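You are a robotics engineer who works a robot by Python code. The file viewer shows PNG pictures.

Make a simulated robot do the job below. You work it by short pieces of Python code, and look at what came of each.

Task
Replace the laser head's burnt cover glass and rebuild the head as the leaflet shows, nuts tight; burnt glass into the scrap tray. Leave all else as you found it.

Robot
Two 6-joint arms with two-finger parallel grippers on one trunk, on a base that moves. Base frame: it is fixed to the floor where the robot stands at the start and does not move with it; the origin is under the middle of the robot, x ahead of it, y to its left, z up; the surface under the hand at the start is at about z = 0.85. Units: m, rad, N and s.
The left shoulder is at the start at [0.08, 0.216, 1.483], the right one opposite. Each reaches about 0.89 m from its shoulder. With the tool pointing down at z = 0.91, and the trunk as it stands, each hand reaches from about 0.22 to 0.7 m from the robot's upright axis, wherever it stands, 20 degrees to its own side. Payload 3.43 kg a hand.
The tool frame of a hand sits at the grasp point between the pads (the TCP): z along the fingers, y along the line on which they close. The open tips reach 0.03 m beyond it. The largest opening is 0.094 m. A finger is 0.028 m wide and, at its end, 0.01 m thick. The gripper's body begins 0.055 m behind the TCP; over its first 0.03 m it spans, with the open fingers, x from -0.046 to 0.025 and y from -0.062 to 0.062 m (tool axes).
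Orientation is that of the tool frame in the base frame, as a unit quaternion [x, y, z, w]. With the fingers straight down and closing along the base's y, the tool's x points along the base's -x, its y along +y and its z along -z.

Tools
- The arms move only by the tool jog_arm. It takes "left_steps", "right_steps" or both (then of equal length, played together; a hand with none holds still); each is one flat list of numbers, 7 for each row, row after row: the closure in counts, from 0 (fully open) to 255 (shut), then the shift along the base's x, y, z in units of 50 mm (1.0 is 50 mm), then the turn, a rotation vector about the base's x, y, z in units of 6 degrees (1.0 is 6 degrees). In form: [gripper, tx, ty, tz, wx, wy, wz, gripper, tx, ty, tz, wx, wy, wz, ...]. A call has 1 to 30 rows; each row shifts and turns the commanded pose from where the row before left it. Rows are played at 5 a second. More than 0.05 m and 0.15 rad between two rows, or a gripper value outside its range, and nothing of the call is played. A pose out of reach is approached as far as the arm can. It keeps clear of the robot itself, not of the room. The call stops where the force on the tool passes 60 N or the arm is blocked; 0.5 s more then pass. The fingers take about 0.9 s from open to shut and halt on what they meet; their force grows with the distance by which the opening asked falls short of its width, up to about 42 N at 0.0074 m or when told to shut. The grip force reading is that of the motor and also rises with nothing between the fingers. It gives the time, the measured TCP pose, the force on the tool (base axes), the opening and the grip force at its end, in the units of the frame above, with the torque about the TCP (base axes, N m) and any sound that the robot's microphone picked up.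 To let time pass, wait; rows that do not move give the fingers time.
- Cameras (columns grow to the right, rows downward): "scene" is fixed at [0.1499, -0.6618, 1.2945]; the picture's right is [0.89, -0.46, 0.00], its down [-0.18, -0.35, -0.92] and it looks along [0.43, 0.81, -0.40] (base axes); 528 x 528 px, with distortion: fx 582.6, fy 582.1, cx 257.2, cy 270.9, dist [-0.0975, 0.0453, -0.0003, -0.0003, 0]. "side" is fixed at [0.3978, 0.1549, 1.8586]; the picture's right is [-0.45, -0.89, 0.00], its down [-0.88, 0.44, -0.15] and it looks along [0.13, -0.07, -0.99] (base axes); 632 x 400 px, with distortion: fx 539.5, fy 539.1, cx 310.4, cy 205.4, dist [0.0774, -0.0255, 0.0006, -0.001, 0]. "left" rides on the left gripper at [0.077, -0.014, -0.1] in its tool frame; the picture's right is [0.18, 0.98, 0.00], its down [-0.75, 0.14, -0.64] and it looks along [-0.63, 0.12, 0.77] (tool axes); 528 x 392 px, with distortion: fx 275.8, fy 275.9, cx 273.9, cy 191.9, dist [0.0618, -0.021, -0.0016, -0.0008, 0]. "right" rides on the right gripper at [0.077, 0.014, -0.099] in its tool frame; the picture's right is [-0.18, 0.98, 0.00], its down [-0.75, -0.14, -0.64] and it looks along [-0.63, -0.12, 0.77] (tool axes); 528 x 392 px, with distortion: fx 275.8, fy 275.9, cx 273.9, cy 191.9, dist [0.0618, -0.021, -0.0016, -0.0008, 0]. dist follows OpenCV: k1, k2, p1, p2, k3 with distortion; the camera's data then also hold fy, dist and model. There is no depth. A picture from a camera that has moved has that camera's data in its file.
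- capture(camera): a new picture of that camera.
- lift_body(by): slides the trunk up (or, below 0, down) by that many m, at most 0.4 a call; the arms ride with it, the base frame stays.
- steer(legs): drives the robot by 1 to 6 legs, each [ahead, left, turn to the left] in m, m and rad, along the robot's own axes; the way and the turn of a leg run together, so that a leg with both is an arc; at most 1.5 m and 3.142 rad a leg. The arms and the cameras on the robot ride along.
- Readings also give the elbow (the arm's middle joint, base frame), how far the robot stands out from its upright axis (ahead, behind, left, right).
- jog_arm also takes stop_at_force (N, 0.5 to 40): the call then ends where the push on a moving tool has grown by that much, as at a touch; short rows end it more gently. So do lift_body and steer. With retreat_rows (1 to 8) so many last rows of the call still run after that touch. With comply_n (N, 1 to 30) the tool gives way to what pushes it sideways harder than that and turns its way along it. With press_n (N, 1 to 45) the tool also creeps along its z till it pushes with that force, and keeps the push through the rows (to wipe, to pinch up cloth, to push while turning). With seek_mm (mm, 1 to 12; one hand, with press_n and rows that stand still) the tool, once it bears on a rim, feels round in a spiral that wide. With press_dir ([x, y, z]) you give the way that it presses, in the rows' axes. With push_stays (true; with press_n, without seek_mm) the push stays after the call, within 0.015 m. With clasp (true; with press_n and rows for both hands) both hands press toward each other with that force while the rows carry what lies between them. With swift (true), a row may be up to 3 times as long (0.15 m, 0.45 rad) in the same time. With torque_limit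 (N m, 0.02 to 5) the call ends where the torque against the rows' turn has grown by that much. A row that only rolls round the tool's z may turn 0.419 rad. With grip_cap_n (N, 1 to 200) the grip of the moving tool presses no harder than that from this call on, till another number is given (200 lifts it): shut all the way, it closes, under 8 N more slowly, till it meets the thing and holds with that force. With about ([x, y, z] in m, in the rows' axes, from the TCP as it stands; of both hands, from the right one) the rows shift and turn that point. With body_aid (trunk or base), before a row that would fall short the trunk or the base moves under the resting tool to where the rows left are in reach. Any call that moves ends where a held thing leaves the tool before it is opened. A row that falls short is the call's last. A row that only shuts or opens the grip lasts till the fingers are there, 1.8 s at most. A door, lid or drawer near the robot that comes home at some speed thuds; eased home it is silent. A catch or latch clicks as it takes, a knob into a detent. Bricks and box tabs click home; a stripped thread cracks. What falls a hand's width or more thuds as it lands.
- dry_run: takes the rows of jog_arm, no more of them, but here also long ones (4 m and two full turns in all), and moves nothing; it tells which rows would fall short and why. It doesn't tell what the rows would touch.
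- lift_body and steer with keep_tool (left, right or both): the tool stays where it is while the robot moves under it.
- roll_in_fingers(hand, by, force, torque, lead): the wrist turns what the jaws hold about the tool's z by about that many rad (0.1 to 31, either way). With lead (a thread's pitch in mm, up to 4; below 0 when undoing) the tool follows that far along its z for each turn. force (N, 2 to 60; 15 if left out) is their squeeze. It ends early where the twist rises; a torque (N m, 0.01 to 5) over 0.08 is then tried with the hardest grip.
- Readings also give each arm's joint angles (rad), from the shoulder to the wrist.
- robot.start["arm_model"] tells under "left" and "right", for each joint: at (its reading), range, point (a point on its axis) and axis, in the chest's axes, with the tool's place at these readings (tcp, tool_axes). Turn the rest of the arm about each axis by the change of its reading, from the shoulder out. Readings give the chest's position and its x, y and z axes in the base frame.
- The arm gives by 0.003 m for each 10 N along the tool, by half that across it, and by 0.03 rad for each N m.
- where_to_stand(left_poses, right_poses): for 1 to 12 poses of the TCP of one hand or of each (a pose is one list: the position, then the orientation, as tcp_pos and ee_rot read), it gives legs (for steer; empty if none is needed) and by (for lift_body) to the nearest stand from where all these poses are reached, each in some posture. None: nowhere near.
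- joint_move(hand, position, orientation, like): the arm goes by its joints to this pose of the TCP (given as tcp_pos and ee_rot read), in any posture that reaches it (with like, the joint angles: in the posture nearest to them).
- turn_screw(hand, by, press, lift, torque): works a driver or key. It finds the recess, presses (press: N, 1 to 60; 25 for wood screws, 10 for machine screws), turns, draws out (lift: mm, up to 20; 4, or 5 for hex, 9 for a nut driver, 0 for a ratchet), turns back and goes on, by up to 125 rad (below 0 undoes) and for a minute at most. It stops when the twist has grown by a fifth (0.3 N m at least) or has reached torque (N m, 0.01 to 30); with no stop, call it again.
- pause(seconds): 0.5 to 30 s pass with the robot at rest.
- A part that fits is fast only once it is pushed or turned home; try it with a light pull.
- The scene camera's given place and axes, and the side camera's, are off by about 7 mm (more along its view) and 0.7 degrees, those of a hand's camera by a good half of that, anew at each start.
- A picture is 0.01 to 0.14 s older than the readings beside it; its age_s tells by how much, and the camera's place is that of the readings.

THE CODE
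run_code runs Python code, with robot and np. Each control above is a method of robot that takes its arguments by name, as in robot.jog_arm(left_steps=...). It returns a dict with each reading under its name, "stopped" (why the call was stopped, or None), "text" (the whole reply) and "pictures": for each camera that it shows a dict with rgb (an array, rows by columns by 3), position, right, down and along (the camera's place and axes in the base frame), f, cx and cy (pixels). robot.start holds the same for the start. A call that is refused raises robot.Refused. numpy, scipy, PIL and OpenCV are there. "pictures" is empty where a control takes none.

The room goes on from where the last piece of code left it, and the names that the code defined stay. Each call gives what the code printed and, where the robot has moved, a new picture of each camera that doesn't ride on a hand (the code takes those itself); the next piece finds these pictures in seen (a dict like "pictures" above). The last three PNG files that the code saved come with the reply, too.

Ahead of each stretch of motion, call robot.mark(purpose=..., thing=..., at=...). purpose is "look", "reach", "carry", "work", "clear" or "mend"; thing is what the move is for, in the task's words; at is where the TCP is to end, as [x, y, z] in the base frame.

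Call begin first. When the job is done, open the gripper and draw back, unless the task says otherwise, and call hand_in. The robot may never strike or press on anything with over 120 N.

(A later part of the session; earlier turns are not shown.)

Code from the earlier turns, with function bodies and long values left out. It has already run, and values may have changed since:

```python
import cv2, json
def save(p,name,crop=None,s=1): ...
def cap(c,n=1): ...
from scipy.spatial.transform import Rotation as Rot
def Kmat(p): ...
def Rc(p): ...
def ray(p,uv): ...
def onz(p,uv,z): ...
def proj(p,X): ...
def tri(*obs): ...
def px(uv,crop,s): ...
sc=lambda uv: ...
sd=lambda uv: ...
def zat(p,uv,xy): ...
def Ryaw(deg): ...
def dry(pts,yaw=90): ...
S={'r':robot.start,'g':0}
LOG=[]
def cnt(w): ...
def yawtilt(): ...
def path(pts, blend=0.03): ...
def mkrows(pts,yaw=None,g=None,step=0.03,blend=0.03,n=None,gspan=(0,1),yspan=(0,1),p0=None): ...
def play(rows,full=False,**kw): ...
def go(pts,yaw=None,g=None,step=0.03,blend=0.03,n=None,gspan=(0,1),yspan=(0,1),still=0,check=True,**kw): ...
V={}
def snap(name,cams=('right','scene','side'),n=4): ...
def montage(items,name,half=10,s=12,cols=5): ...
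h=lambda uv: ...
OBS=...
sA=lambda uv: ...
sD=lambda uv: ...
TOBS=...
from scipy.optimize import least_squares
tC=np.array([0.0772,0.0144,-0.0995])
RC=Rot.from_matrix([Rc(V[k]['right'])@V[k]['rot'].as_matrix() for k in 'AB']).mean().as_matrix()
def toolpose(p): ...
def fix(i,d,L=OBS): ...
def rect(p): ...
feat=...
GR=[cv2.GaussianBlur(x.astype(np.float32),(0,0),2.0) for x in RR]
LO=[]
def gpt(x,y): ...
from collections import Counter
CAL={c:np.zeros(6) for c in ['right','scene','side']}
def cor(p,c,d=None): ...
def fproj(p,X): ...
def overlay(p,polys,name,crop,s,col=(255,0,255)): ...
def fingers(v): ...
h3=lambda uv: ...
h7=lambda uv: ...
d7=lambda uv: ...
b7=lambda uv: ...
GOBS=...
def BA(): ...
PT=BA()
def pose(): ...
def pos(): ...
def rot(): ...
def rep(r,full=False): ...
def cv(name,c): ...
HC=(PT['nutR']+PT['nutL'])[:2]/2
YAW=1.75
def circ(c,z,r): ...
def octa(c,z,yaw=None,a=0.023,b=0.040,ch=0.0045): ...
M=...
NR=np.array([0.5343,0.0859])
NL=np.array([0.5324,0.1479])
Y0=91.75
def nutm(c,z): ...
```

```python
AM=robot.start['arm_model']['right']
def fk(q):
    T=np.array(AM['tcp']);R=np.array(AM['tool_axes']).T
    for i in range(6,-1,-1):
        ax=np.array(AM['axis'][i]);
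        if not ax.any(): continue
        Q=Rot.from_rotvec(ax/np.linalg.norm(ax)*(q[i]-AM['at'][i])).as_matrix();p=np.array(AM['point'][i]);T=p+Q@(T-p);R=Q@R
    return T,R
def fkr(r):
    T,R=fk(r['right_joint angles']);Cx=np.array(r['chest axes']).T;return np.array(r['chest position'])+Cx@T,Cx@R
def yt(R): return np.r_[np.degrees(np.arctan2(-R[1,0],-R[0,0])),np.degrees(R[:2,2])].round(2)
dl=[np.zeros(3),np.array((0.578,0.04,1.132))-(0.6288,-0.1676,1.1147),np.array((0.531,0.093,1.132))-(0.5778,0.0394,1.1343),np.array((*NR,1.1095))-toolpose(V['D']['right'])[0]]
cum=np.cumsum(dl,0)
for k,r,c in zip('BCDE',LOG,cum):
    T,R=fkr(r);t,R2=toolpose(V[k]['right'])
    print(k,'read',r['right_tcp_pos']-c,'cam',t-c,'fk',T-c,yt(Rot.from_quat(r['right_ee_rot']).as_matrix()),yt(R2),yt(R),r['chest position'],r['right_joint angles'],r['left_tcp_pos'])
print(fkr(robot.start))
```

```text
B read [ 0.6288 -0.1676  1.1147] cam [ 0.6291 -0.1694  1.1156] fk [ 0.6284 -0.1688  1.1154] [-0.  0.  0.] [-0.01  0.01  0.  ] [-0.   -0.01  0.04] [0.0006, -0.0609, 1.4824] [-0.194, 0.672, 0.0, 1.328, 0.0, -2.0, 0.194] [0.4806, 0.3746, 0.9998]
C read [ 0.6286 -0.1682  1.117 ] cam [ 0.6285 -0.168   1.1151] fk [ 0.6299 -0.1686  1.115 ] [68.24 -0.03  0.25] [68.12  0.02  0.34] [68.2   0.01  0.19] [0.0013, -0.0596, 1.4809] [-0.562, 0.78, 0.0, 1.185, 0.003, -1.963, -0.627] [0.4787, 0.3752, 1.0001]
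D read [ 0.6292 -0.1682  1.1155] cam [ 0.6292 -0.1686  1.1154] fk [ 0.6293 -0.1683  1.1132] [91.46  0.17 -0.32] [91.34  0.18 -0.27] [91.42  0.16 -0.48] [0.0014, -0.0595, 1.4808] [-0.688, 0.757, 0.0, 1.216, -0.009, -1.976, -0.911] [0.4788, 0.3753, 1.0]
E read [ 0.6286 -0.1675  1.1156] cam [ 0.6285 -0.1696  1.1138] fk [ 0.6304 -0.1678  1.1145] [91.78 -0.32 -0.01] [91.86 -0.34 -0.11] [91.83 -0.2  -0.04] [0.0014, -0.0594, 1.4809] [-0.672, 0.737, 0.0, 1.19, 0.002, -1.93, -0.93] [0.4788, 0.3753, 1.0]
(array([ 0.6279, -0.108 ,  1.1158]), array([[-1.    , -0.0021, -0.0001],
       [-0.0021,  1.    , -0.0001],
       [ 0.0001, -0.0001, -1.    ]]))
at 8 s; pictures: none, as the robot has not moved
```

```python
def fused(r=None,p=None):
    r=S['r'] if r is None else r
    p=robot.capture(camera='right')['pictures']['right'] if p is None else p
    t,R=toolpose(p);T,R2=fkr(r)
    return 0.38*t+0.38*np.array(r['right_tcp_pos'])+0.24*T,Rot.from_matrix([R,R2,Rot.from_quat(r['right_ee_rot']).as_matrix()]).mean().as_matrix()
base=np.array([0.6290,-0.1684,1.1152])
for k,r,c in zip('BCDE',LOG,cum):
    t,R=fused(r,V[k]['right']);V[k]['t']=0.6*(base+c)+0.4*t;V[k]['R']=R
V['A']['t'],V['A']['R']=fused(robot.start,V['A']['right'])
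def handcam(p,t,R,d=None):
    q=dict(p);q['position']=t+R@tC;q['right'],q['down'],q['along']=RC@R.T;return cor(q,'right',d)
def cv(name,c):
    v=V[name];return handcam(v[c],v.get('t2',v['t']),v.get('R2',v['R'])) if c=='right' else cor(v[c],c)
def leafmatch(vw):
    p=V[vw]['right'];g=cv2.GaussianBlur(rect(p).astype(np.float32),(0,0),2.0);g=np.pad(g,((30,30),(30,30),(0,0)),'edge');out=[]
    for i,(x,y) in enumerate(feat):
        x=int(x/0.85);y=int(y/0.85);hs=28;sr=24
        T=GR[0][y-hs:y+hs+1,x-hs:x+hs+1];I=g[y-hs-sr+30:y+hs+sr+31,x-hs-sr+30:x+hs+sr+31]
        m=cv2.matchTemplate(I,T,cv2.TM_CCOEFF_NORMED);_,mx,_,(a,b)=cv2.minMaxLoc(m)
        if mx>0.93 and 0<a<2*sr and 0<b<2*sr:
            da=0.5*(m[b,a-1]-m[b,a+1])/(m[b,a-1]-2*m[b,a]+m[b,a+1]);db=0.5*(m[b-1,a]-m[b+1,a])/(m[b-1,a]-2*m[b,a]+m[b+1,a])
            out.append((f'L{i}',vw,'right',proj(p,gpt(x+a+da-sr,y+b+db-sr))[0]))
    return out
LO+=leafmatch('E')
e6=lambda uv:px(uv,(180,75),6)
OBS+=[('nutR','E','right',e6((569,537))),('capNR','E','right',e6((722,278))),('postFR','E','right',e6((156,205))),('nutL','E','right',e6((670,974)))]
def BA():
    obs=OBS+LO;c=Counter(o[0] for o in obs);obs=[o for o in obs if c[o[0]]>1];names=sorted(set(o[0] for o in obs));ix={n:i for i,n in enumerate(names)}
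    X0=np.array([tri(*[(cv(o[1],o[2]),o[3]) for o in obs if o[0]==n])[0] for n in names])
    keys=sorted(set((o[1],o[2]) for o in obs+TOBS)|set((o[3],o[4]) for o in GOBS));vs=sorted(set(k[0] for k in keys))
    grp={k:([ix[o[0]] for o in obs if (o[1],o[2])==k],np.array([o[3] for o in obs if (o[1],o[2])==k]),np.array([0.25 if o[0][0]=='L' else 0.5 for o in obs if (o[1],o[2])==k])) for k in keys}
    N=25+6*len(vs)
    def tp(x): return {v:(V[v]['t']+x[25+6*i:28+6*i],Rot.from_rotvec(x[28+6*i:31+6*i]).as_matrix()@V[v]['R']) for i,v in enumerate(vs)}
    def res(x,show=False):
        cal={'right':x[:6],'scene':x[6:12],'side':x[12:18]};sx,y1,y2,sz,a,dl,ry=x[18:25];X=x[N:].reshape(-1,3);out=[];TP=tp(x)
        cams={k:(handcam(V[k[0]]['right'],*TP[k[0]],cal['right']) if k[1]=='right' else cor(V[k[0]][k[1]],k[1],cal[k[1]])) for k in keys}
        for k in keys:
            i,uv,s=grp[k]
            if len(i):
                e=fproj(cams[k],X[i])-uv;out.append((e/s[:,None]).ravel())
                if show: print(k,len(i),e.mean(0),e.std(0))
        for n,vw,cm,uv in TOBS:
            t,R=TP[vw];out.append((fproj(cams[(vw,cm)],t+R@np.array([sx,[-y2,-y1,y1,y2][n],sz]))[0]-uv)/0.4)
        for kind,a1,a2,vw,cm,uv in GOBS:
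            t,R=TP[vw];q=[a1*a,a2*(V[vw]['w']/2+dl),0.03] if kind=='tip' else [a1*0.025,a2*ry,-0.055]
            sg=2.5 if (kind,cm)==('rail','right') else 0.8
            out.append((fproj(cams[(vw,cm)],t+R@np.array(q))[0]-uv)/sg)
        out+=[x[:3]/[0.003,0.003,0.006],x[3:6]/0.006,x[6:9]/[0.007,0.007,0.012],x[9:12]/0.012,x[12:15]/[0.007,0.007,0.012],x[15:18]/0.012,[(sx-0.0255)/0.001,(a-0.0125)/0.001,dl/0.0005],(x[25:N].reshape(-1,6)/([0.0004]*3+[0.0012]*3)).ravel()]
        return np.concatenate(out)
    x0=np.r_[CAL['right'],CAL['scene'],CAL['side'],0.025,0.02,0.04,-0.065,0.012,0,0.046,np.zeros(N-25),X0.ravel()]
    s=least_squares(res,x0,loss='soft_l1',x_scale=0.001);sig=np.sqrt(np.diag(np.linalg.inv(s.jac.T@s.jac)));res(s.x,True)
    for i,c in enumerate(['right','scene','side']): CAL[c]=s.x[6*i:6*i+6];print(c,CAL[c],sig[6*i:6*i+6])
    print('screws',s.x[18:25],'rms',np.sqrt(np.mean(s.fun**2)),np.abs(s.fun).max())
    for v,(t,R) in tp(s.x).items(): V[v]['t2']=t;V[v]['R2']=R;print(v,t,t-V[v]['t'],yt(R))
    X=dict(zip(names,s.x[N:].reshape(-1,3)))
    for n in names:
        if n[0]!='L':print(n,X[n],sig[N:].reshape(-1,3)[ix[n]])
    return X
PT=BA()
print('nut in tool',V['E']['R2'].T@(PT['nutR']-V['E']['t2']))
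```

```text
('A', 'right') 6 [ 0.0169 -0.0122] [0.0287 0.0752]
('A', 'scene') 9 [-0.0351  0.0097] [0.367  0.3064]
('A', 'side') 9 [-0.0276  0.0069] [0.2139 0.2701]
('B', 'side') 38 [ 0.0013 -0.0008] [0.0277 0.053 ]
('C', 'right') 29 [-0.0024 -0.0086] [0.0768 0.1009]
('D', 'right') 25 [-0.0186  0.0111] [0.0891 0.0981]
('D', 'scene') 37 [-0.0036  0.002 ] [0.0425 0.0282]
('E', 'right') 21 [ 0.0247 -0.011 ] [0.1576 0.1032]
right [ 0.0002 -0.0004 -0.0093  0.0005  0.0026 -0.0043] [0.0002 0.0003 0.0006 0.0016 0.002  0.0014]
scene [ 0.0066 -0.0065 -0.0054  0.0092  0.0007  0.0027] [0.0019 0.0018 0.0024 0.0021 0.0022 0.0013]
side [ 0.002  -0.0008  0.0016 -0.0056 -0.0022  0.0034] [0.0023 0.002  0.0025 0.002  0.0024 0.0023]
screws [ 0.0246  0.0215  0.0392 -0.0643  0.0135  0.0009  0.047 ] rms 0.37167400512259363 2.4837147747295774
A [ 0.6285 -0.1084  1.1149] [-0.0001  0.0003 -0.0004] [ 0.05 -0.    0.02]
B [ 0.6291 -0.1685  1.1154] [ 0.0001 -0.      0.0002] [-0.   -0.    0.02]
C [0.578  0.039  1.1328] [-0.0001 -0.0003  0.0001] [68.17 -0.03  0.23]
D [0.5316 0.0929 1.1301] [0.0001 0.0001 0.0001] [91.42  0.22 -0.34]
E [0.5341 0.0861 1.109 ] [-0.     -0.0001 -0.0001] [91.79 -0.3  -0.06]
bolt [0.5358 0.0369 0.8557] [0.0006 0.0007 0.0016]
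capFR [0.5523 0.0782 1.0637] [0.0005 0.0007 0.0011]
capNR [0.5167 0.078  1.061 ] [0.0004 0.0008 0.0014]
nutL [0.5322 0.1491 1.0885] [0.0004 0.001  0.001 ]
nutR [0.5341 0.087  1.089 ] [0.0004 0.0007 0.001 ]
pFR [0.609  0.0525 0.8615] [0.0007 0.0007 0.0016]
pNL [0.4867 0.186  0.8608] [0.0007 0.0011 0.0017]
pNR [0.4917 0.0485 0.8615] [0.0006 0.0008 0.0016]
postFL [0.6015 0.14   0.9562] [0.0008 0.0011 0.0021]
postFR [0.6025 0.1015 0.9567] [0.0007 0.0008 0.0014]
nut in tool [-0.001  -0.0002  0.02  ]
at 8 s; pictures: none, as the robot has not moved
```

```python
S['cmd']=V['E']['t2'].copy()
def pose(): return fused()
def rep(r,full=False):
    S['r']=r;LOG.append({k:v for k,v in r.items() if k!='pictures'})
    t,R=pose();S['t'],S['R']=t,R
    print('t',r['time_s'],'pos',t,'cmd',S['cmd'],'yaw,tilt',yt(R),'F',r['right_contact_force'],'T',r['right_wrist_torque'],'w',r['right_width'],'gf',r['right_grip_force'],'q7',r['right_joint angles'][6],'stopped',r['stopped'])
    known=('time_s','left_','right_','trunk travel','robot x','stands out','chest','right joints allow')
    for l in r['text'].splitlines():
        if full or not l.startswith(known) or ('mean' in l and not l.startswith('left')): print('   ',l)
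    return r
def snap(name,cams=('right','scene','side'),n=4):
    d={c:cap(c,n) for c in cams};d['t'],d['R']=fused(None,d['right']);d['w']=S['r']['right_width'];V[name]=d;return d
robot.mark(purpose='work',thing='right nut of the laser head (undo)',at=[*NR,1.111])
rep(robot.roll_in_fingers(hand='right',by=-6.28,force=20,torque=1.5,lead=-1.5),True)
snap('F')
NR=PT['nutR'][:2];NL=PT['nutL'][:2];HC=(NR+NL)/2;ZN=1.0888;ZC=1.062
overlay(cv('F','right'),nutm(NR,ZN)+nutm(NL,ZN)+[octa(HC,ZC,a=0.022)],'a.png',(180,75,370,255),6)
overlay(cv('F','scene'),[],'b.png',(200,135,290,235),9)
```

```text
t 31.4 pos [0.535  0.0885 1.1101] cmd [0.5341 0.0861 1.109 ] yaw,tilt [91.91 -0.21 -0.05] F [-1.1, -0.2, -0.7] T [-0.02, 0.0, 0.0] w 0.0392 gf 0.0 q7 -0.929 stopped None
    time_s: 31.4
    left_tcp_pos: [0.4789, 0.3753, 0.9999]
    left_ee_rot: [0.0, 1.0, -0.001, 0.0]
    left_contact_force: [-0.4, -0.4, 0.4]
    left_mean force: [-0.14, -0.12, 0.0]
    left_wrist_torque: [0.0, -0.01, 0.04]
    left_width: 0.094
    left_grip_force: 0.0
    left_joint angles: [0.503, 0.297, 0.0, 1.571, 0.0, -1.868, -0.503]
    left_elbow: [0.2046, 0.2253, 1.1456]
    right_tcp_pos: [0.535, 0.0879, 1.11]
    right_ee_rot: [0.719, -0.695, -0.001, 0.002]
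    right_contact_force: [-1.1, -0.2, -0.7]
    right_mean force: [-0.37, -0.56, 0.58]
    right_wrist_torque: [-0.02, 0.0, 0.0]
    right_width: 0.0392
    right_grip_force: 0.0
    right_joint angles: [-0.675, 0.742, 0.0, 1.183, 0.002, -1.927, -0.929]
    right_elbow: [0.2919, -0.1057, 1.2401]
    trunk travel left (down, up): [-0.814, 0.026]
    robot x, y, heading: [0.0018, -0.0616, 0.007]
    stands out: [0.589, 0.332, 0.497, 0.344]
    chest position: [0.0016, -0.0594, 1.4808]
    chest axes: [[1.0, 0.0, -0.0004], [0.0, 1.0, -0.0002], [0.0004, 0.0002, 1.0]]
    fingers rolled: -6.283
    strokes: 4
at 31 s; pictures: scene, side, a.png, b.png
```

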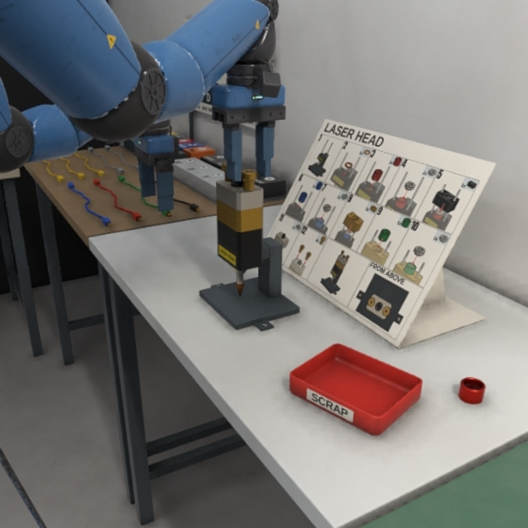

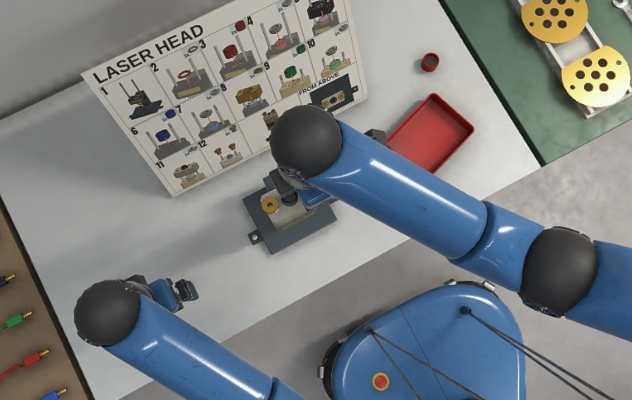

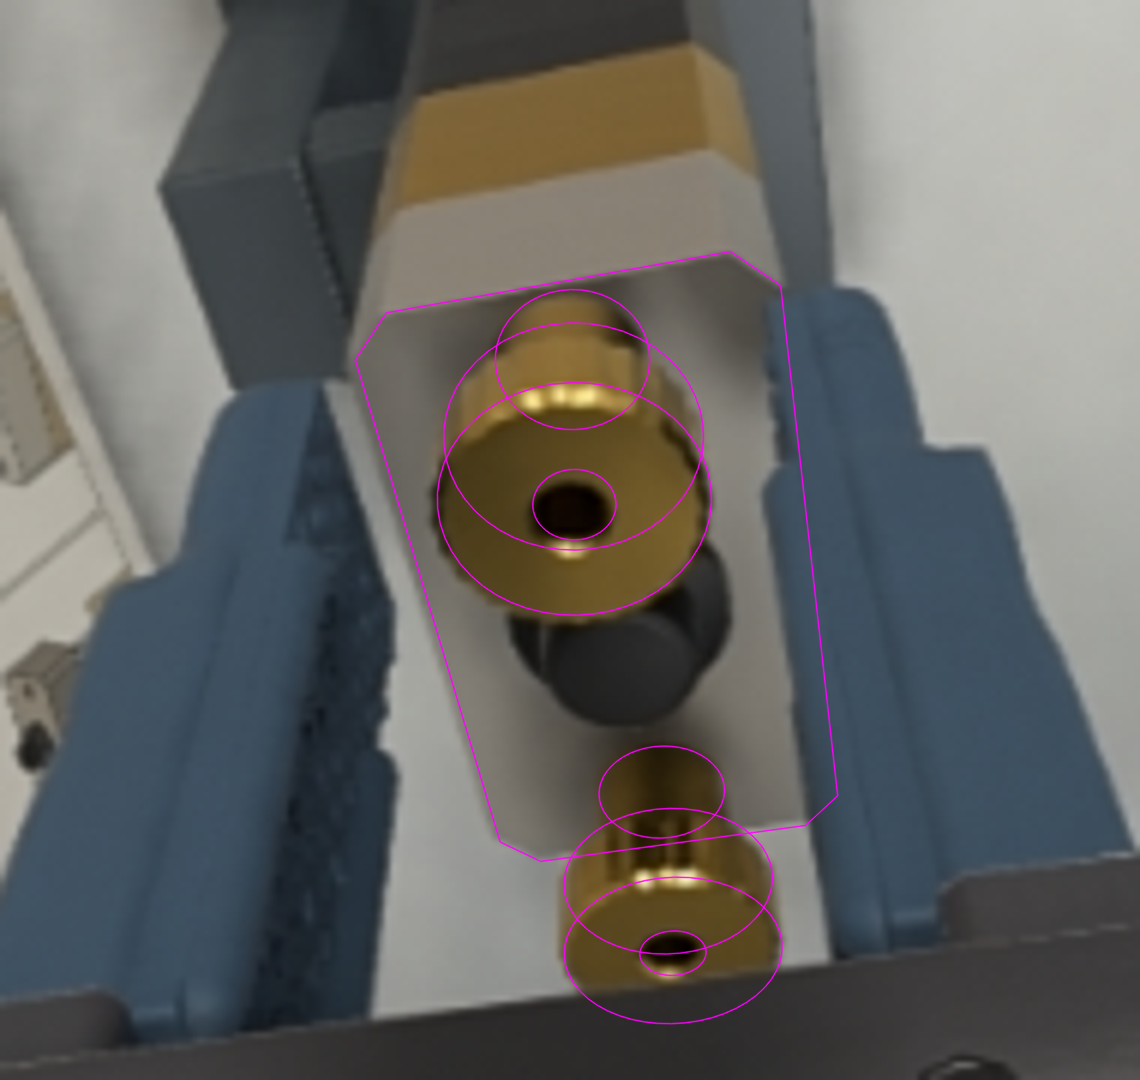

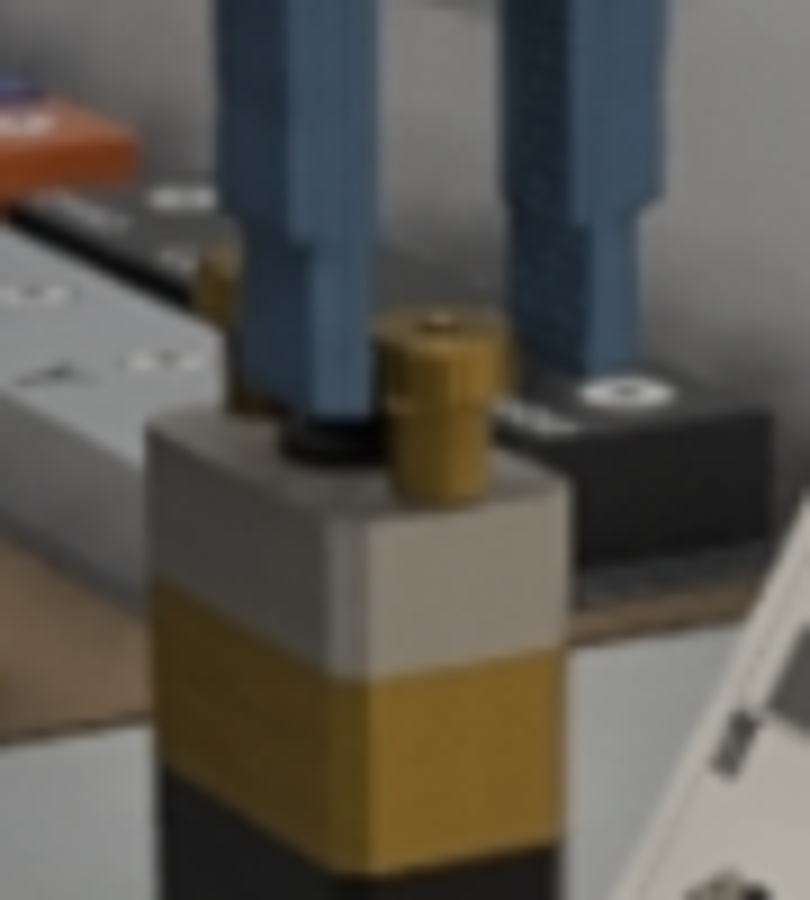

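```python
def vispose(vw,extra=[],t0=None,sg=0.0005):
    v=V[vw];o=[(PT[a[0]],a[3],0.25) for a in leafmatch(vw) if a[0] in PT]+[(np.array(X),uv,0.4) for X,uv in extra]
    t0=v['t'] if t0 is None else t0
    if len(o)<2: print('few',len(o));return t0
    X=np.array([a[0] for a in o]);uv=np.array([a[1] for a in o]);s=np.array([a[2] for a in o])
    f=lambda x:np.r_[((fproj(handcam(v['right'],t0+x[:3],Rot.from_rotvec(x[3:]).as_matrix()@v['R']),X)-uv)/s[:,None]).ravel(),x[:3]/sg,x[3:]/0.0012]
    r=least_squares(f,np.zeros(6),loss='soft_l1',x_scale=0.001);sig=np.sqrt(np.diag(np.linalg.inv(r.jac.T@r.jac)))
    v['t2']=t0+r.x[:3];v['R2']=Rot.from_rotvec(r.x[3:]).as_matrix()@v['R'];print('vis',vw,len(o),v['t2'],yt(v['R2']),'sig',sig[:3],'rms %.2f'%r.fun.std());return v['t2']
vispose('F',[(PT['capNR'],e6((725,252))),(PT['postFR'],e6((157,187))),(PT['nutL'],e6((671,953)))])
print(zat(cv('F','right'),e6((571,514)),NR))
rep(robot.roll_in_fingers(hand='right',by=-25,force=20,torque=1.0,lead=-1.0))
snap('G');vispose('G')
overlay(cv('G','right'),nutm(NR,ZN)+nutm(NL,ZN)+[octa(HC,ZC,a=0.022)],'a.png',(180,75,370,255),6)
overlay(cv('G','scene'),[],'b.png',(200,135,290,235),9)
```

```text
vis F 19 [0.5345 0.0884 1.11  ] [91.85 -0.24 -0.06] sig [0.0002 0.0002 0.0002] rms 0.34
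[0.534  0.0871 1.0899]
t 86.9 pos [0.5343 0.0887 1.1187] cmd [0.5341 0.0861 1.109 ] yaw,tilt [-168.02    0.09   -1.11] F [-0.3, -0.2, -0.3] T [0.01, -0.01, -0.02] w 0.0255 gf 19.7 q7 -2.676 stopped it has come off its thread and is still held
    fingers rolled: -20.595
    strokes: 8
    stopped: it has come off its thread and is still held
few 0
at 87 s; pictures: scene, side, a.png, b.png
```

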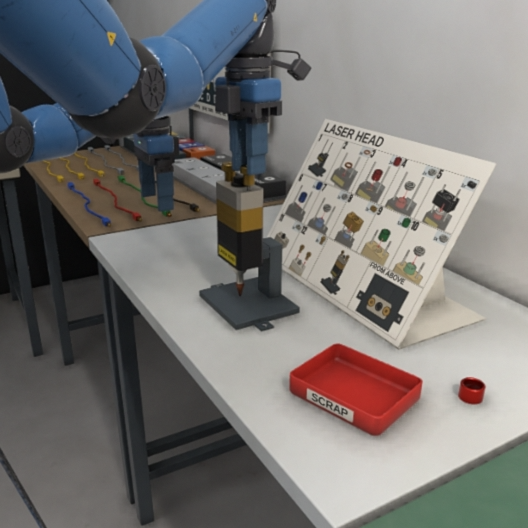

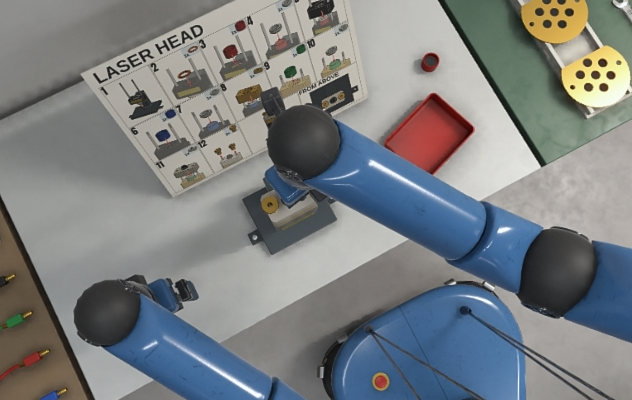

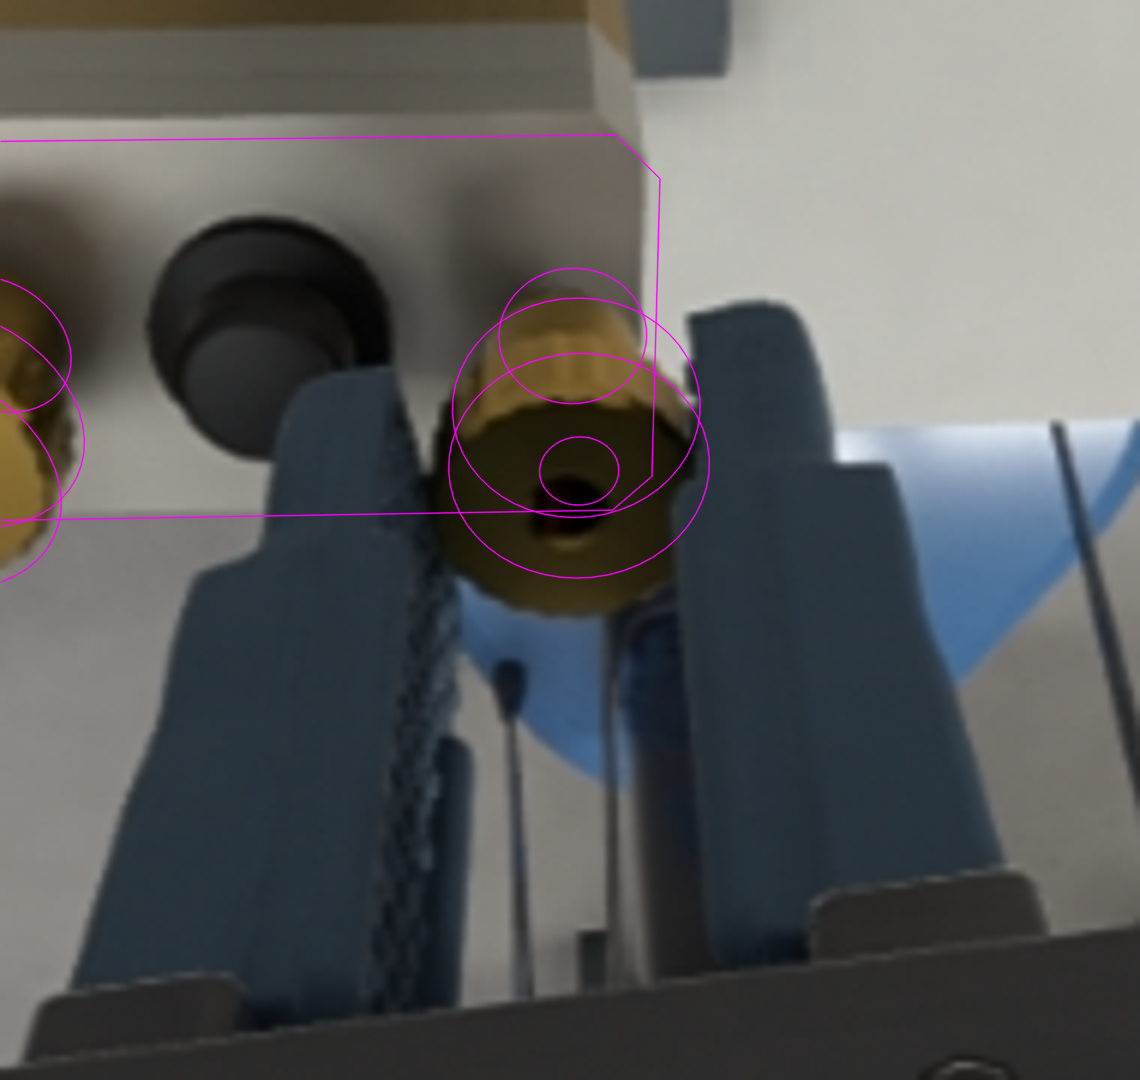

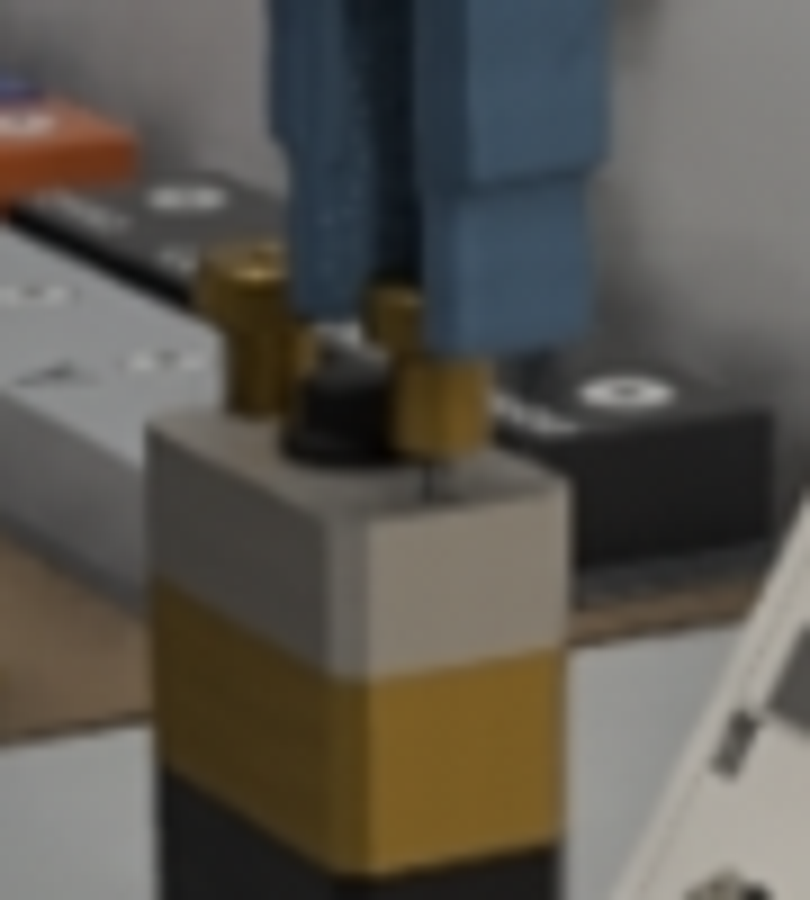

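```python
overlay(cv('G','right'),nutm(NL,ZN)+[octa(HC,ZC,a=0.022),octa(HC,ZC-0.0275,a=0.022),circ(HC,1.0748,0.008)]+[[PT[k]] for k in PT if k[0]!='L'],'a.png',(0,0,400,260),4)
print(toolpose(V['G']['right'])[0],yt(toolpose(V['G']['right'])[1]),S['r']['right_tcp_pos'],fkr(S['r'])[0],yt(fkr(S['r'])[1]))
```

```text
[0.5342 0.0887 1.1192] [-168.18    0.07   -1.09] [0.5344, 0.0886, 1.1191] [0.5343 0.0887 1.1173] [-167.96    0.08   -1.11]
at 87 s; pictures: a.png
```

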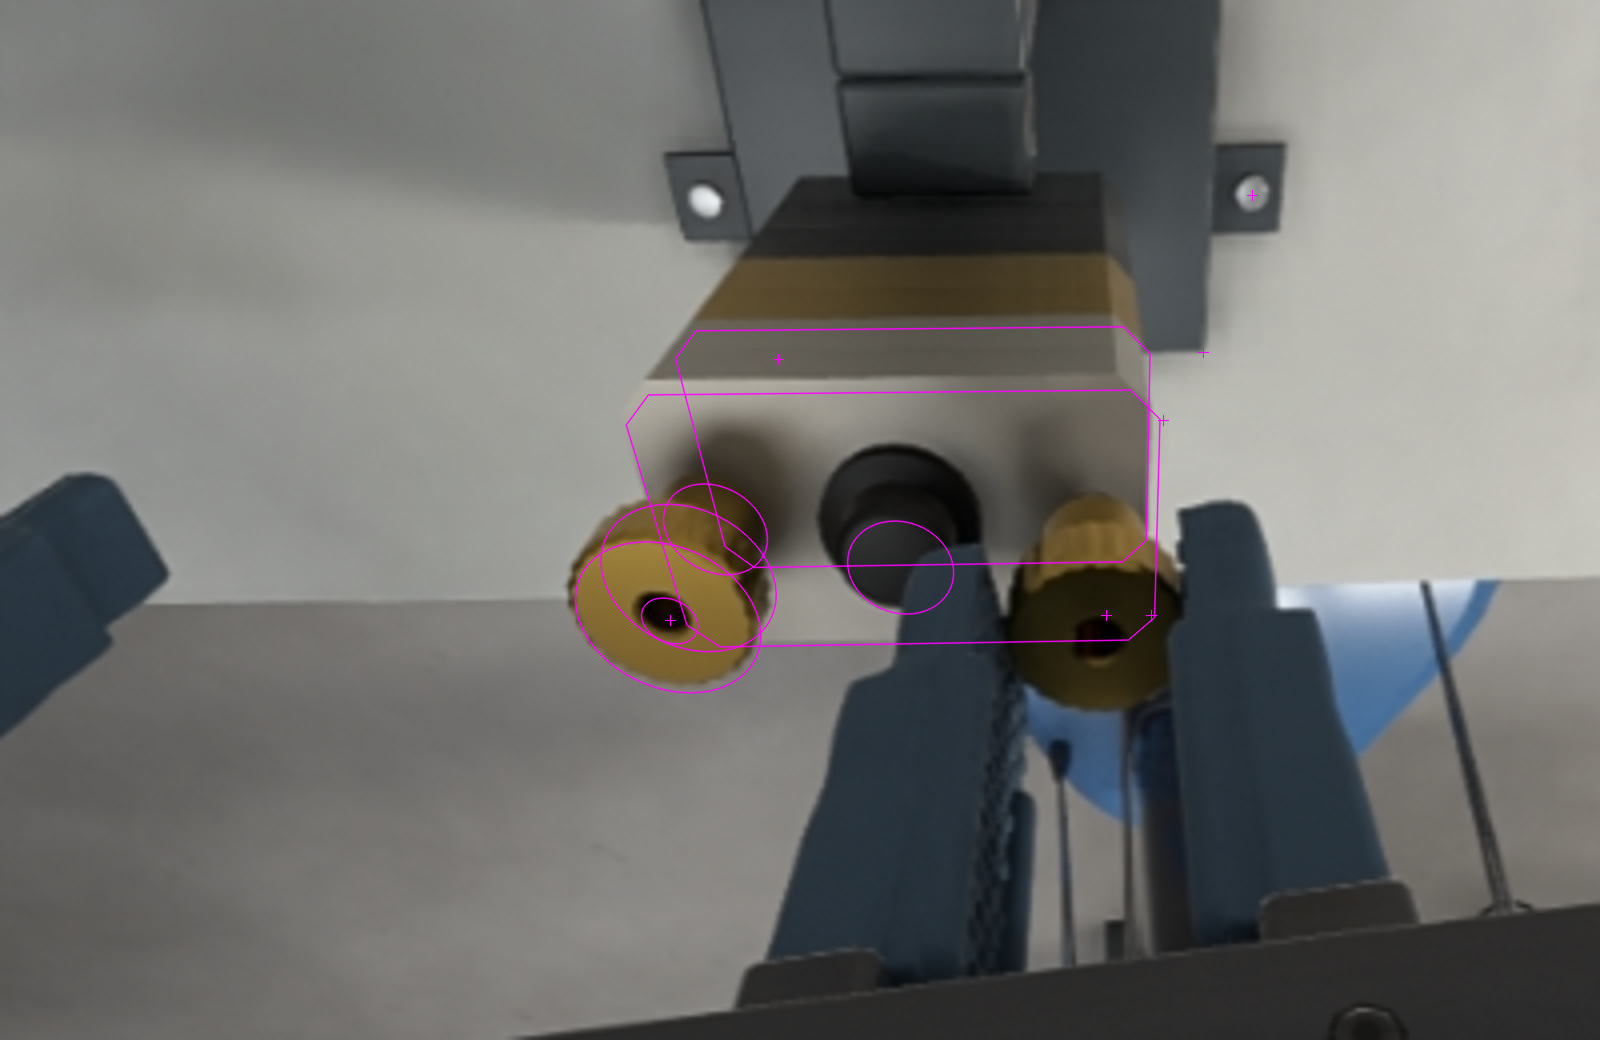

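```python
g4=lambda uv:px(uv,(0,0),4)
OBS+=[('bolt','G','right',g4((1252,192))),('pNR','G','right',g4((1205,349))),('nutL','G','right',g4((665,614))),
('capNR','F','right',e6((725,252))),('postFR','F','right',e6((157,187))),('nutL','F','right',e6((671,953))),
('boltL','G','right',g4((706,200))),('boltL','A','side',sd((200,700))),
('conn','G','right',g4((894,561))),('conn','D','right',h7((620,560))),('conn','F','right',e6((621,671))),('conn','E','right',e6((621,693))),
('capFL2','G','right',g4((645,379))),('capFL2','D','right',h7((486,765))),('capFL2','F','right',e6((495,838))),('capFL2','E','right',e6((494,857))),
('capFR2','G','right',g4((1119,373))),('capFR2','D','right',h7((319,224)))]
LO+=leafmatch('F')
PT=BA()
```

```text
('A', 'right') 6 [ 0.022  -0.0083] [0.029  0.0742]
('A', 'scene') 9 [-0.0324  0.0435] [0.3835 0.3141]
('A', 'side') 10 [-0.0335 -0.0178] [0.2012 0.282 ]
('B', 'side') 38 [0.0024 0.0004] [0.028  0.0539]
('C', 'right') 29 [-0.006  -0.0083] [0.081  0.1201]
('D', 'right') 28 [-0.02    0.0187] [0.1241 0.1202]
('D', 'scene') 37 [-0.0035  0.0023] [0.0414 0.0289]
('E', 'right') 23 [ 0.0084 -0.0132] [0.1265 0.0996]
('F', 'right') 21 [ 0.0074 -0.0083] [0.1188 0.068 ]
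('G', 'right') 7 [-0.0113  0.0277] [0.1236 0.0951]
right [ 0.0003 -0.0004 -0.009   0.0007  0.0035 -0.0047] [0.0002 0.0003 0.0006 0.0013 0.0017 0.0014]
scene [ 0.0059 -0.0064 -0.0061  0.0094 -0.0003  0.0028] [0.0018 0.0016 0.0022 0.0018 0.002  0.0013]
side [ 0.0015 -0.0001  0.0007 -0.0063 -0.0023  0.0025] [0.002  0.0019 0.0022 0.0019 0.0021 0.0021]
screws [ 0.0244  0.0215  0.0392 -0.0641  0.0134  0.0009  0.047 ] rms 0.3642791550780711 2.4997951747086944
A [ 0.6285 -0.1082  1.115 ] [-0.      0.0004 -0.0003] [0.05 0.   0.03]
B [ 0.6291 -0.1685  1.1154] [ 0.0002 -0.0001  0.0002] [-0.   -0.    0.02]
C [0.5781 0.039  1.1329] [-0.     -0.0002  0.0001] [68.18 -0.02  0.24]
D [0.5317 0.093  1.1302] [0.0002 0.0002 0.0001] [91.43  0.24 -0.34]
E [0.5343 0.0861 1.109 ] [ 0.0002 -0.0001 -0.0001] [91.8  -0.29 -0.06]
F [0.5348 0.0884 1.11  ] [-0.0002 -0.0001 -0.0001] [91.87 -0.24 -0.06]
G [0.5341 0.0887 1.1187] [-0.0002  0.      0.    ] [-168.02    0.08   -1.11]
bolt [0.5361 0.0373 0.855 ] [0.0004 0.0005 0.0013]
boltL [0.5306 0.2007 0.8551] [0.0008 0.001  0.0029]
capFL2 [0.5551 0.155  1.0598] [0.0004 0.0006 0.0008]
capFR [0.5526 0.0785 1.0634] [0.0005 0.0006 0.001 ]
capFR2 [0.5576 0.0851 1.06  ] [0.0004 0.0004 0.0009]
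capNR [0.517  0.0783 1.0605] [0.0003 0.0007 0.0013]
conn [0.5335 0.1192 1.0733] [0.0003 0.0005 0.0007]
nutL [0.5325 0.1498 1.0878] [0.0004 0.0005 0.0006]
nutR [0.5344 0.0874 1.0886] [0.0003 0.0006 0.0009]
pFR [0.6095 0.0527 0.8609] [0.0006 0.0006 0.0014]
pNL [0.4871 0.1866 0.86  ] [0.0006 0.0009 0.0015]
pNR [0.4921 0.0486 0.861 ] [0.0005 0.0006 0.0013]
postFL [0.602  0.1404 0.9555] [0.0007 0.0009 0.0019]
postFR [0.603  0.1019 0.9562] [0.0006 0.0006 0.0012]
at 87 s; pictures: none, as the robot has not moved
```

```python
HC=np.array([0.5335,0.1189]);YAW=1.9;Y0=90+YAW;ey=np.array([-np.sin(np.radians(YAW)),np.cos(np.radians(YAW))])
NR=HC-0.031*ey;NL=HC+0.031*ey;ZN=1.088;ZC=1.060;ZT=0.850
def topmap(p,z,x0=0.36,x1=0.74,y0=-0.36,y1=0.24,s=2000):
    X,Y=np.meshgrid(np.arange(x1,x0,-1/s),np.arange(y1,y0,-1/s),indexing='ij')
    m=fproj(p,np.c_[X.ravel(),Y.ravel(),np.full(X.size,z)]).reshape(*X.shape,2).astype(np.float32)
    im=cv2.remap(p['rgb'],m[...,0],m[...,1],cv2.INTER_CUBIC);f=lambda q:(int(round((y1-q[1])*s)),int(round((x1-q[0])*s)))
    for x in np.arange(0.4,x1,0.05): cv2.line(im,f((x,y0)),f((x,y1)),(0,200,200),1);cv2.putText(im,'%.2f'%x,f((x,y1)),0,0.5,(0,0,255),1)
    for y in np.arange(-0.35,y1,0.05): cv2.line(im,f((x0,y)),f((x1,y)),(0,200,200),1);cv2.putText(im,'%.2f'%y,f((x0+0.003,y)),0,0.5,(0,0,255),1)
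    return im,f
im,f=topmap(cv('B','side'),0.872)
SP={'nutR':(0.555,-0.06),'nutL':(0.54,-0.012),'ring':(0.497,-0.062),'cap':(0.440,-0.19),'gold':(0.436,-0.08),'black':(0.438,0.02)}
for k,c in SP.items():
    X=circ(c,0,0.014) if k[0] in 'nr' else octa(np.array(c),0,a=0.022)
    cv2.polylines(im,[np.array([f(q) for q in X])],True,(255,0,255),1)
    w=0.02 if k[0] in 'nr' else 0.028
    for s in(1,-1): cv2.rectangle(im,f((c[0]+s*w,c[1]-.014)),f((c[0]+s*(w+.01),c[1]+.014)),(0,0,255),1)
save(im,'a.png')
```

```text
at 87 s; pictures: a.png
```

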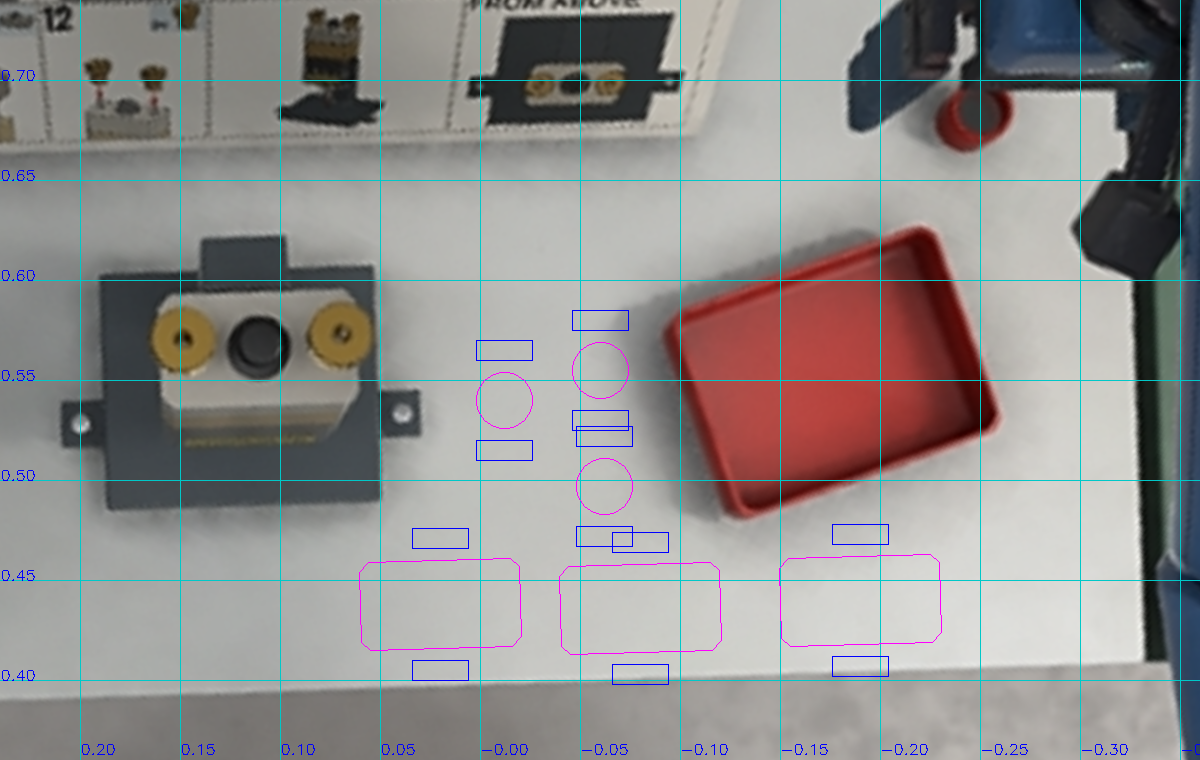

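```python
SP.update({'ring':(0.503,-0.055),'nutR':(0.560,-0.06),'nutL':(0.543,-0.012),'cap':(0.447,-0.195),'gold':(0.44,-0.08),'black':(0.44,0.02)})
def resync(): S['cmd']=S['t'].copy();S['Rcmd']=Rot.from_matrix(S['R']);S['k']=1
def pos(): return S['cmd'].copy()
def rot(): return S['Rcmd']
def play(rows,full=False,free=True,**kw):
    r=robot.jog_arm(right_steps=[float(x) for row in rows for x in row],**kw);S['g']=rows[-1][0]
    for row in rows:
        S['cmd']=S['cmd']+np.array(row[1:4])*0.05;S['Rcmd']=Rot.from_rotvec(np.array(row[4:7])*np.radians(6))*S['Rcmd']
    rep(r,full)
    if r['stopped'] or any(k in kw for k in('comply_n','press_n','body_aid')): resync()
    elif free and np.abs(np.array(rows)[:,1:]).sum()>0.02:
        S['k']=min(S['k']+1,4);a=1/S['k'];S['cmd']=S['cmd']+a*(S['t']-S['cmd'])
        S['Rcmd']=Rot.from_rotvec(a*(Rot.from_matrix(S['R'])*S['Rcmd'].inv()).as_rotvec())*S['Rcmd']
    return r
def grip(g,n=1,**kw): return play([[g,0,0,0,0,0,0]]*n,**kw)
resync();S['g']=255
robot.mark(purpose='carry',thing='right nut, to the table',at=[*SP['nutR'],0.8985])
go([(*NR,1.135)],n=5,grip_cap_n=20)
snap('H')
overlay(cv('H','scene'),[],'b.png',(200,125,290,225),9)
```

```text
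t 88.1 pos [0.5348 0.0889 1.1348] cmd [0.5345 0.0879 1.135 ] yaw,tilt [-167.99    0.08   -1.14] F [0.0, 0.3, -0.7] T [0.03, 0.0, -0.01] w 0.0255 gf 20.3 q7 -2.677 stopped None
at 88 s; pictures: scene, side, b.png
```

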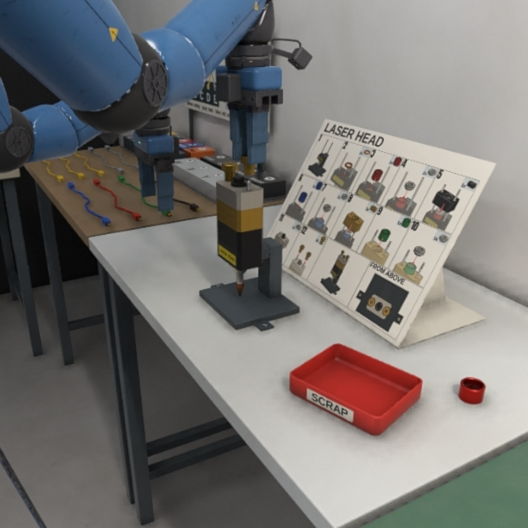

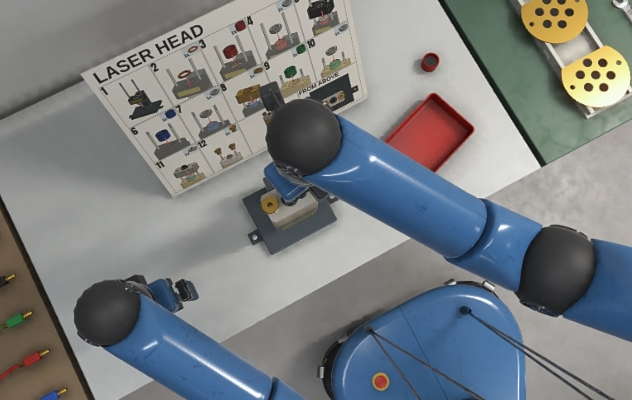

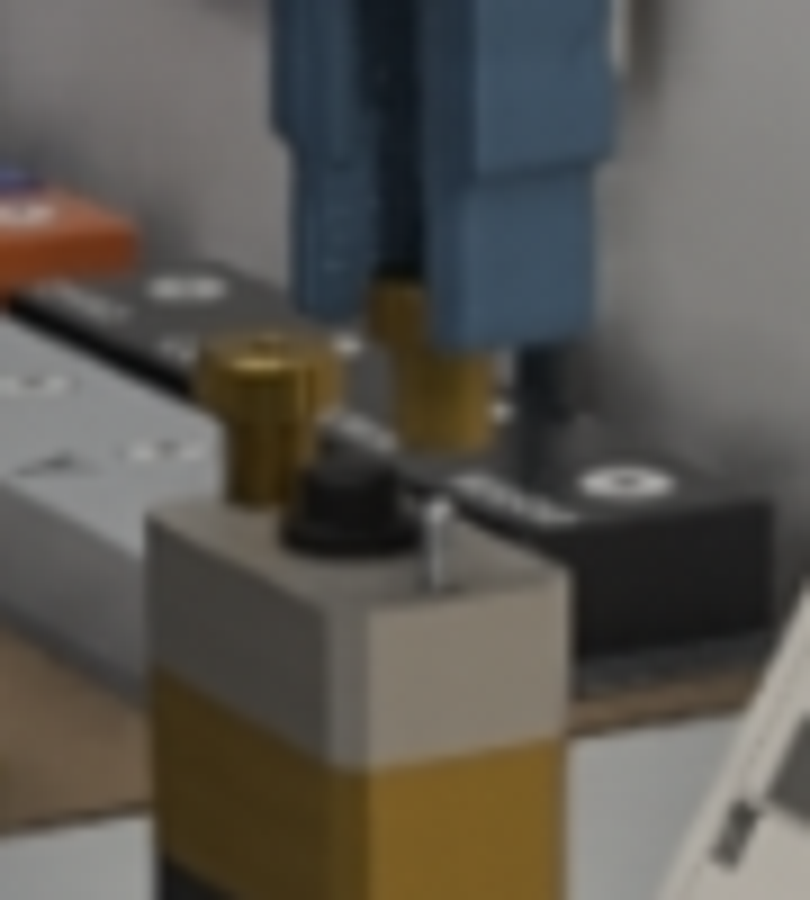

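```python
print(zat(cv('H','scene'),px((438,499),(200,125),9),NR))
c=SP['nutR']
go([(0.575,0.03,1.128),(c[0],c[1],1.0),(*c,0.908)],yaw=Y0,yspan=(0,0.85),blend=0.05)
snap('I')
def touch(z,f=2.0,step=0.002,**kw):
    d=z-pos()[2];n=int(min(30,np.ceil(abs(d)/step)))
    return play([[S['g'],0,0,d/n/0.05,0,0,0]]*n,stop_at_force=f,**kw)
touch(0.893)
snap('J')
def scrop(name,X,half=45):
    u=proj(cv(name,'scene'),X)[0].round().astype(int);return (int(u[0]-half),int(u[1]-half),int(u[0]+half),int(u[1]+half))
def show(name,M=[],X=None,hc=(180,65,370,255),fn='a.png',Ms=None):
    X=V[name]['t']-[0,0,0.035] if X is None else X
    a=overlay(cv(name,'right'),M,None,hc,5);b=overlay(cv(name,'scene'),[] if Ms is None else Ms,None,scrop(name,X),8)
    H=max(a.shape[0],b.shape[0]);save(np.hstack([np.pad(x,((0,H-x.shape[0]),(0,0),(0,0))) for x in(a,b)]),fn)
show('J',nutm(c,ZT+0.028))
```

```text
[0.5344 0.088  1.0752]
t 92.4 pos [ 0.56   -0.0603  0.9076] cmd [ 0.56  -0.06   0.908] yaw,tilt [91.91  0.04 -0.22] F [-0.5, -0.4, 0.1] T [0.01, -0.02, 0.01] w 0.0255 gf 20.3 q7 -1.18 stopped None
t 94.3 pos [ 0.5607 -0.0615  0.8981] cmd [ 0.56   -0.0601  0.893 ] yaw,tilt [91.91 -0.01 -0.19] F [-0.4, 0.8, 0.1] T [0.03, 0.0, 0.0] w 0.0255 gf 19.7 q7 -1.182 stopped stopped in row 7 (right hand): the force on the tool changed by as much as was asked; the commanded pose now lies on the row's line, as far along as the tool got
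    stopped in row 7 (right hand): the force on the tool changed by as much as was asked; the commanded pose now lies on the row's line, as far along as the tool got
at 94 s; pictures: scene, side, a.png
```

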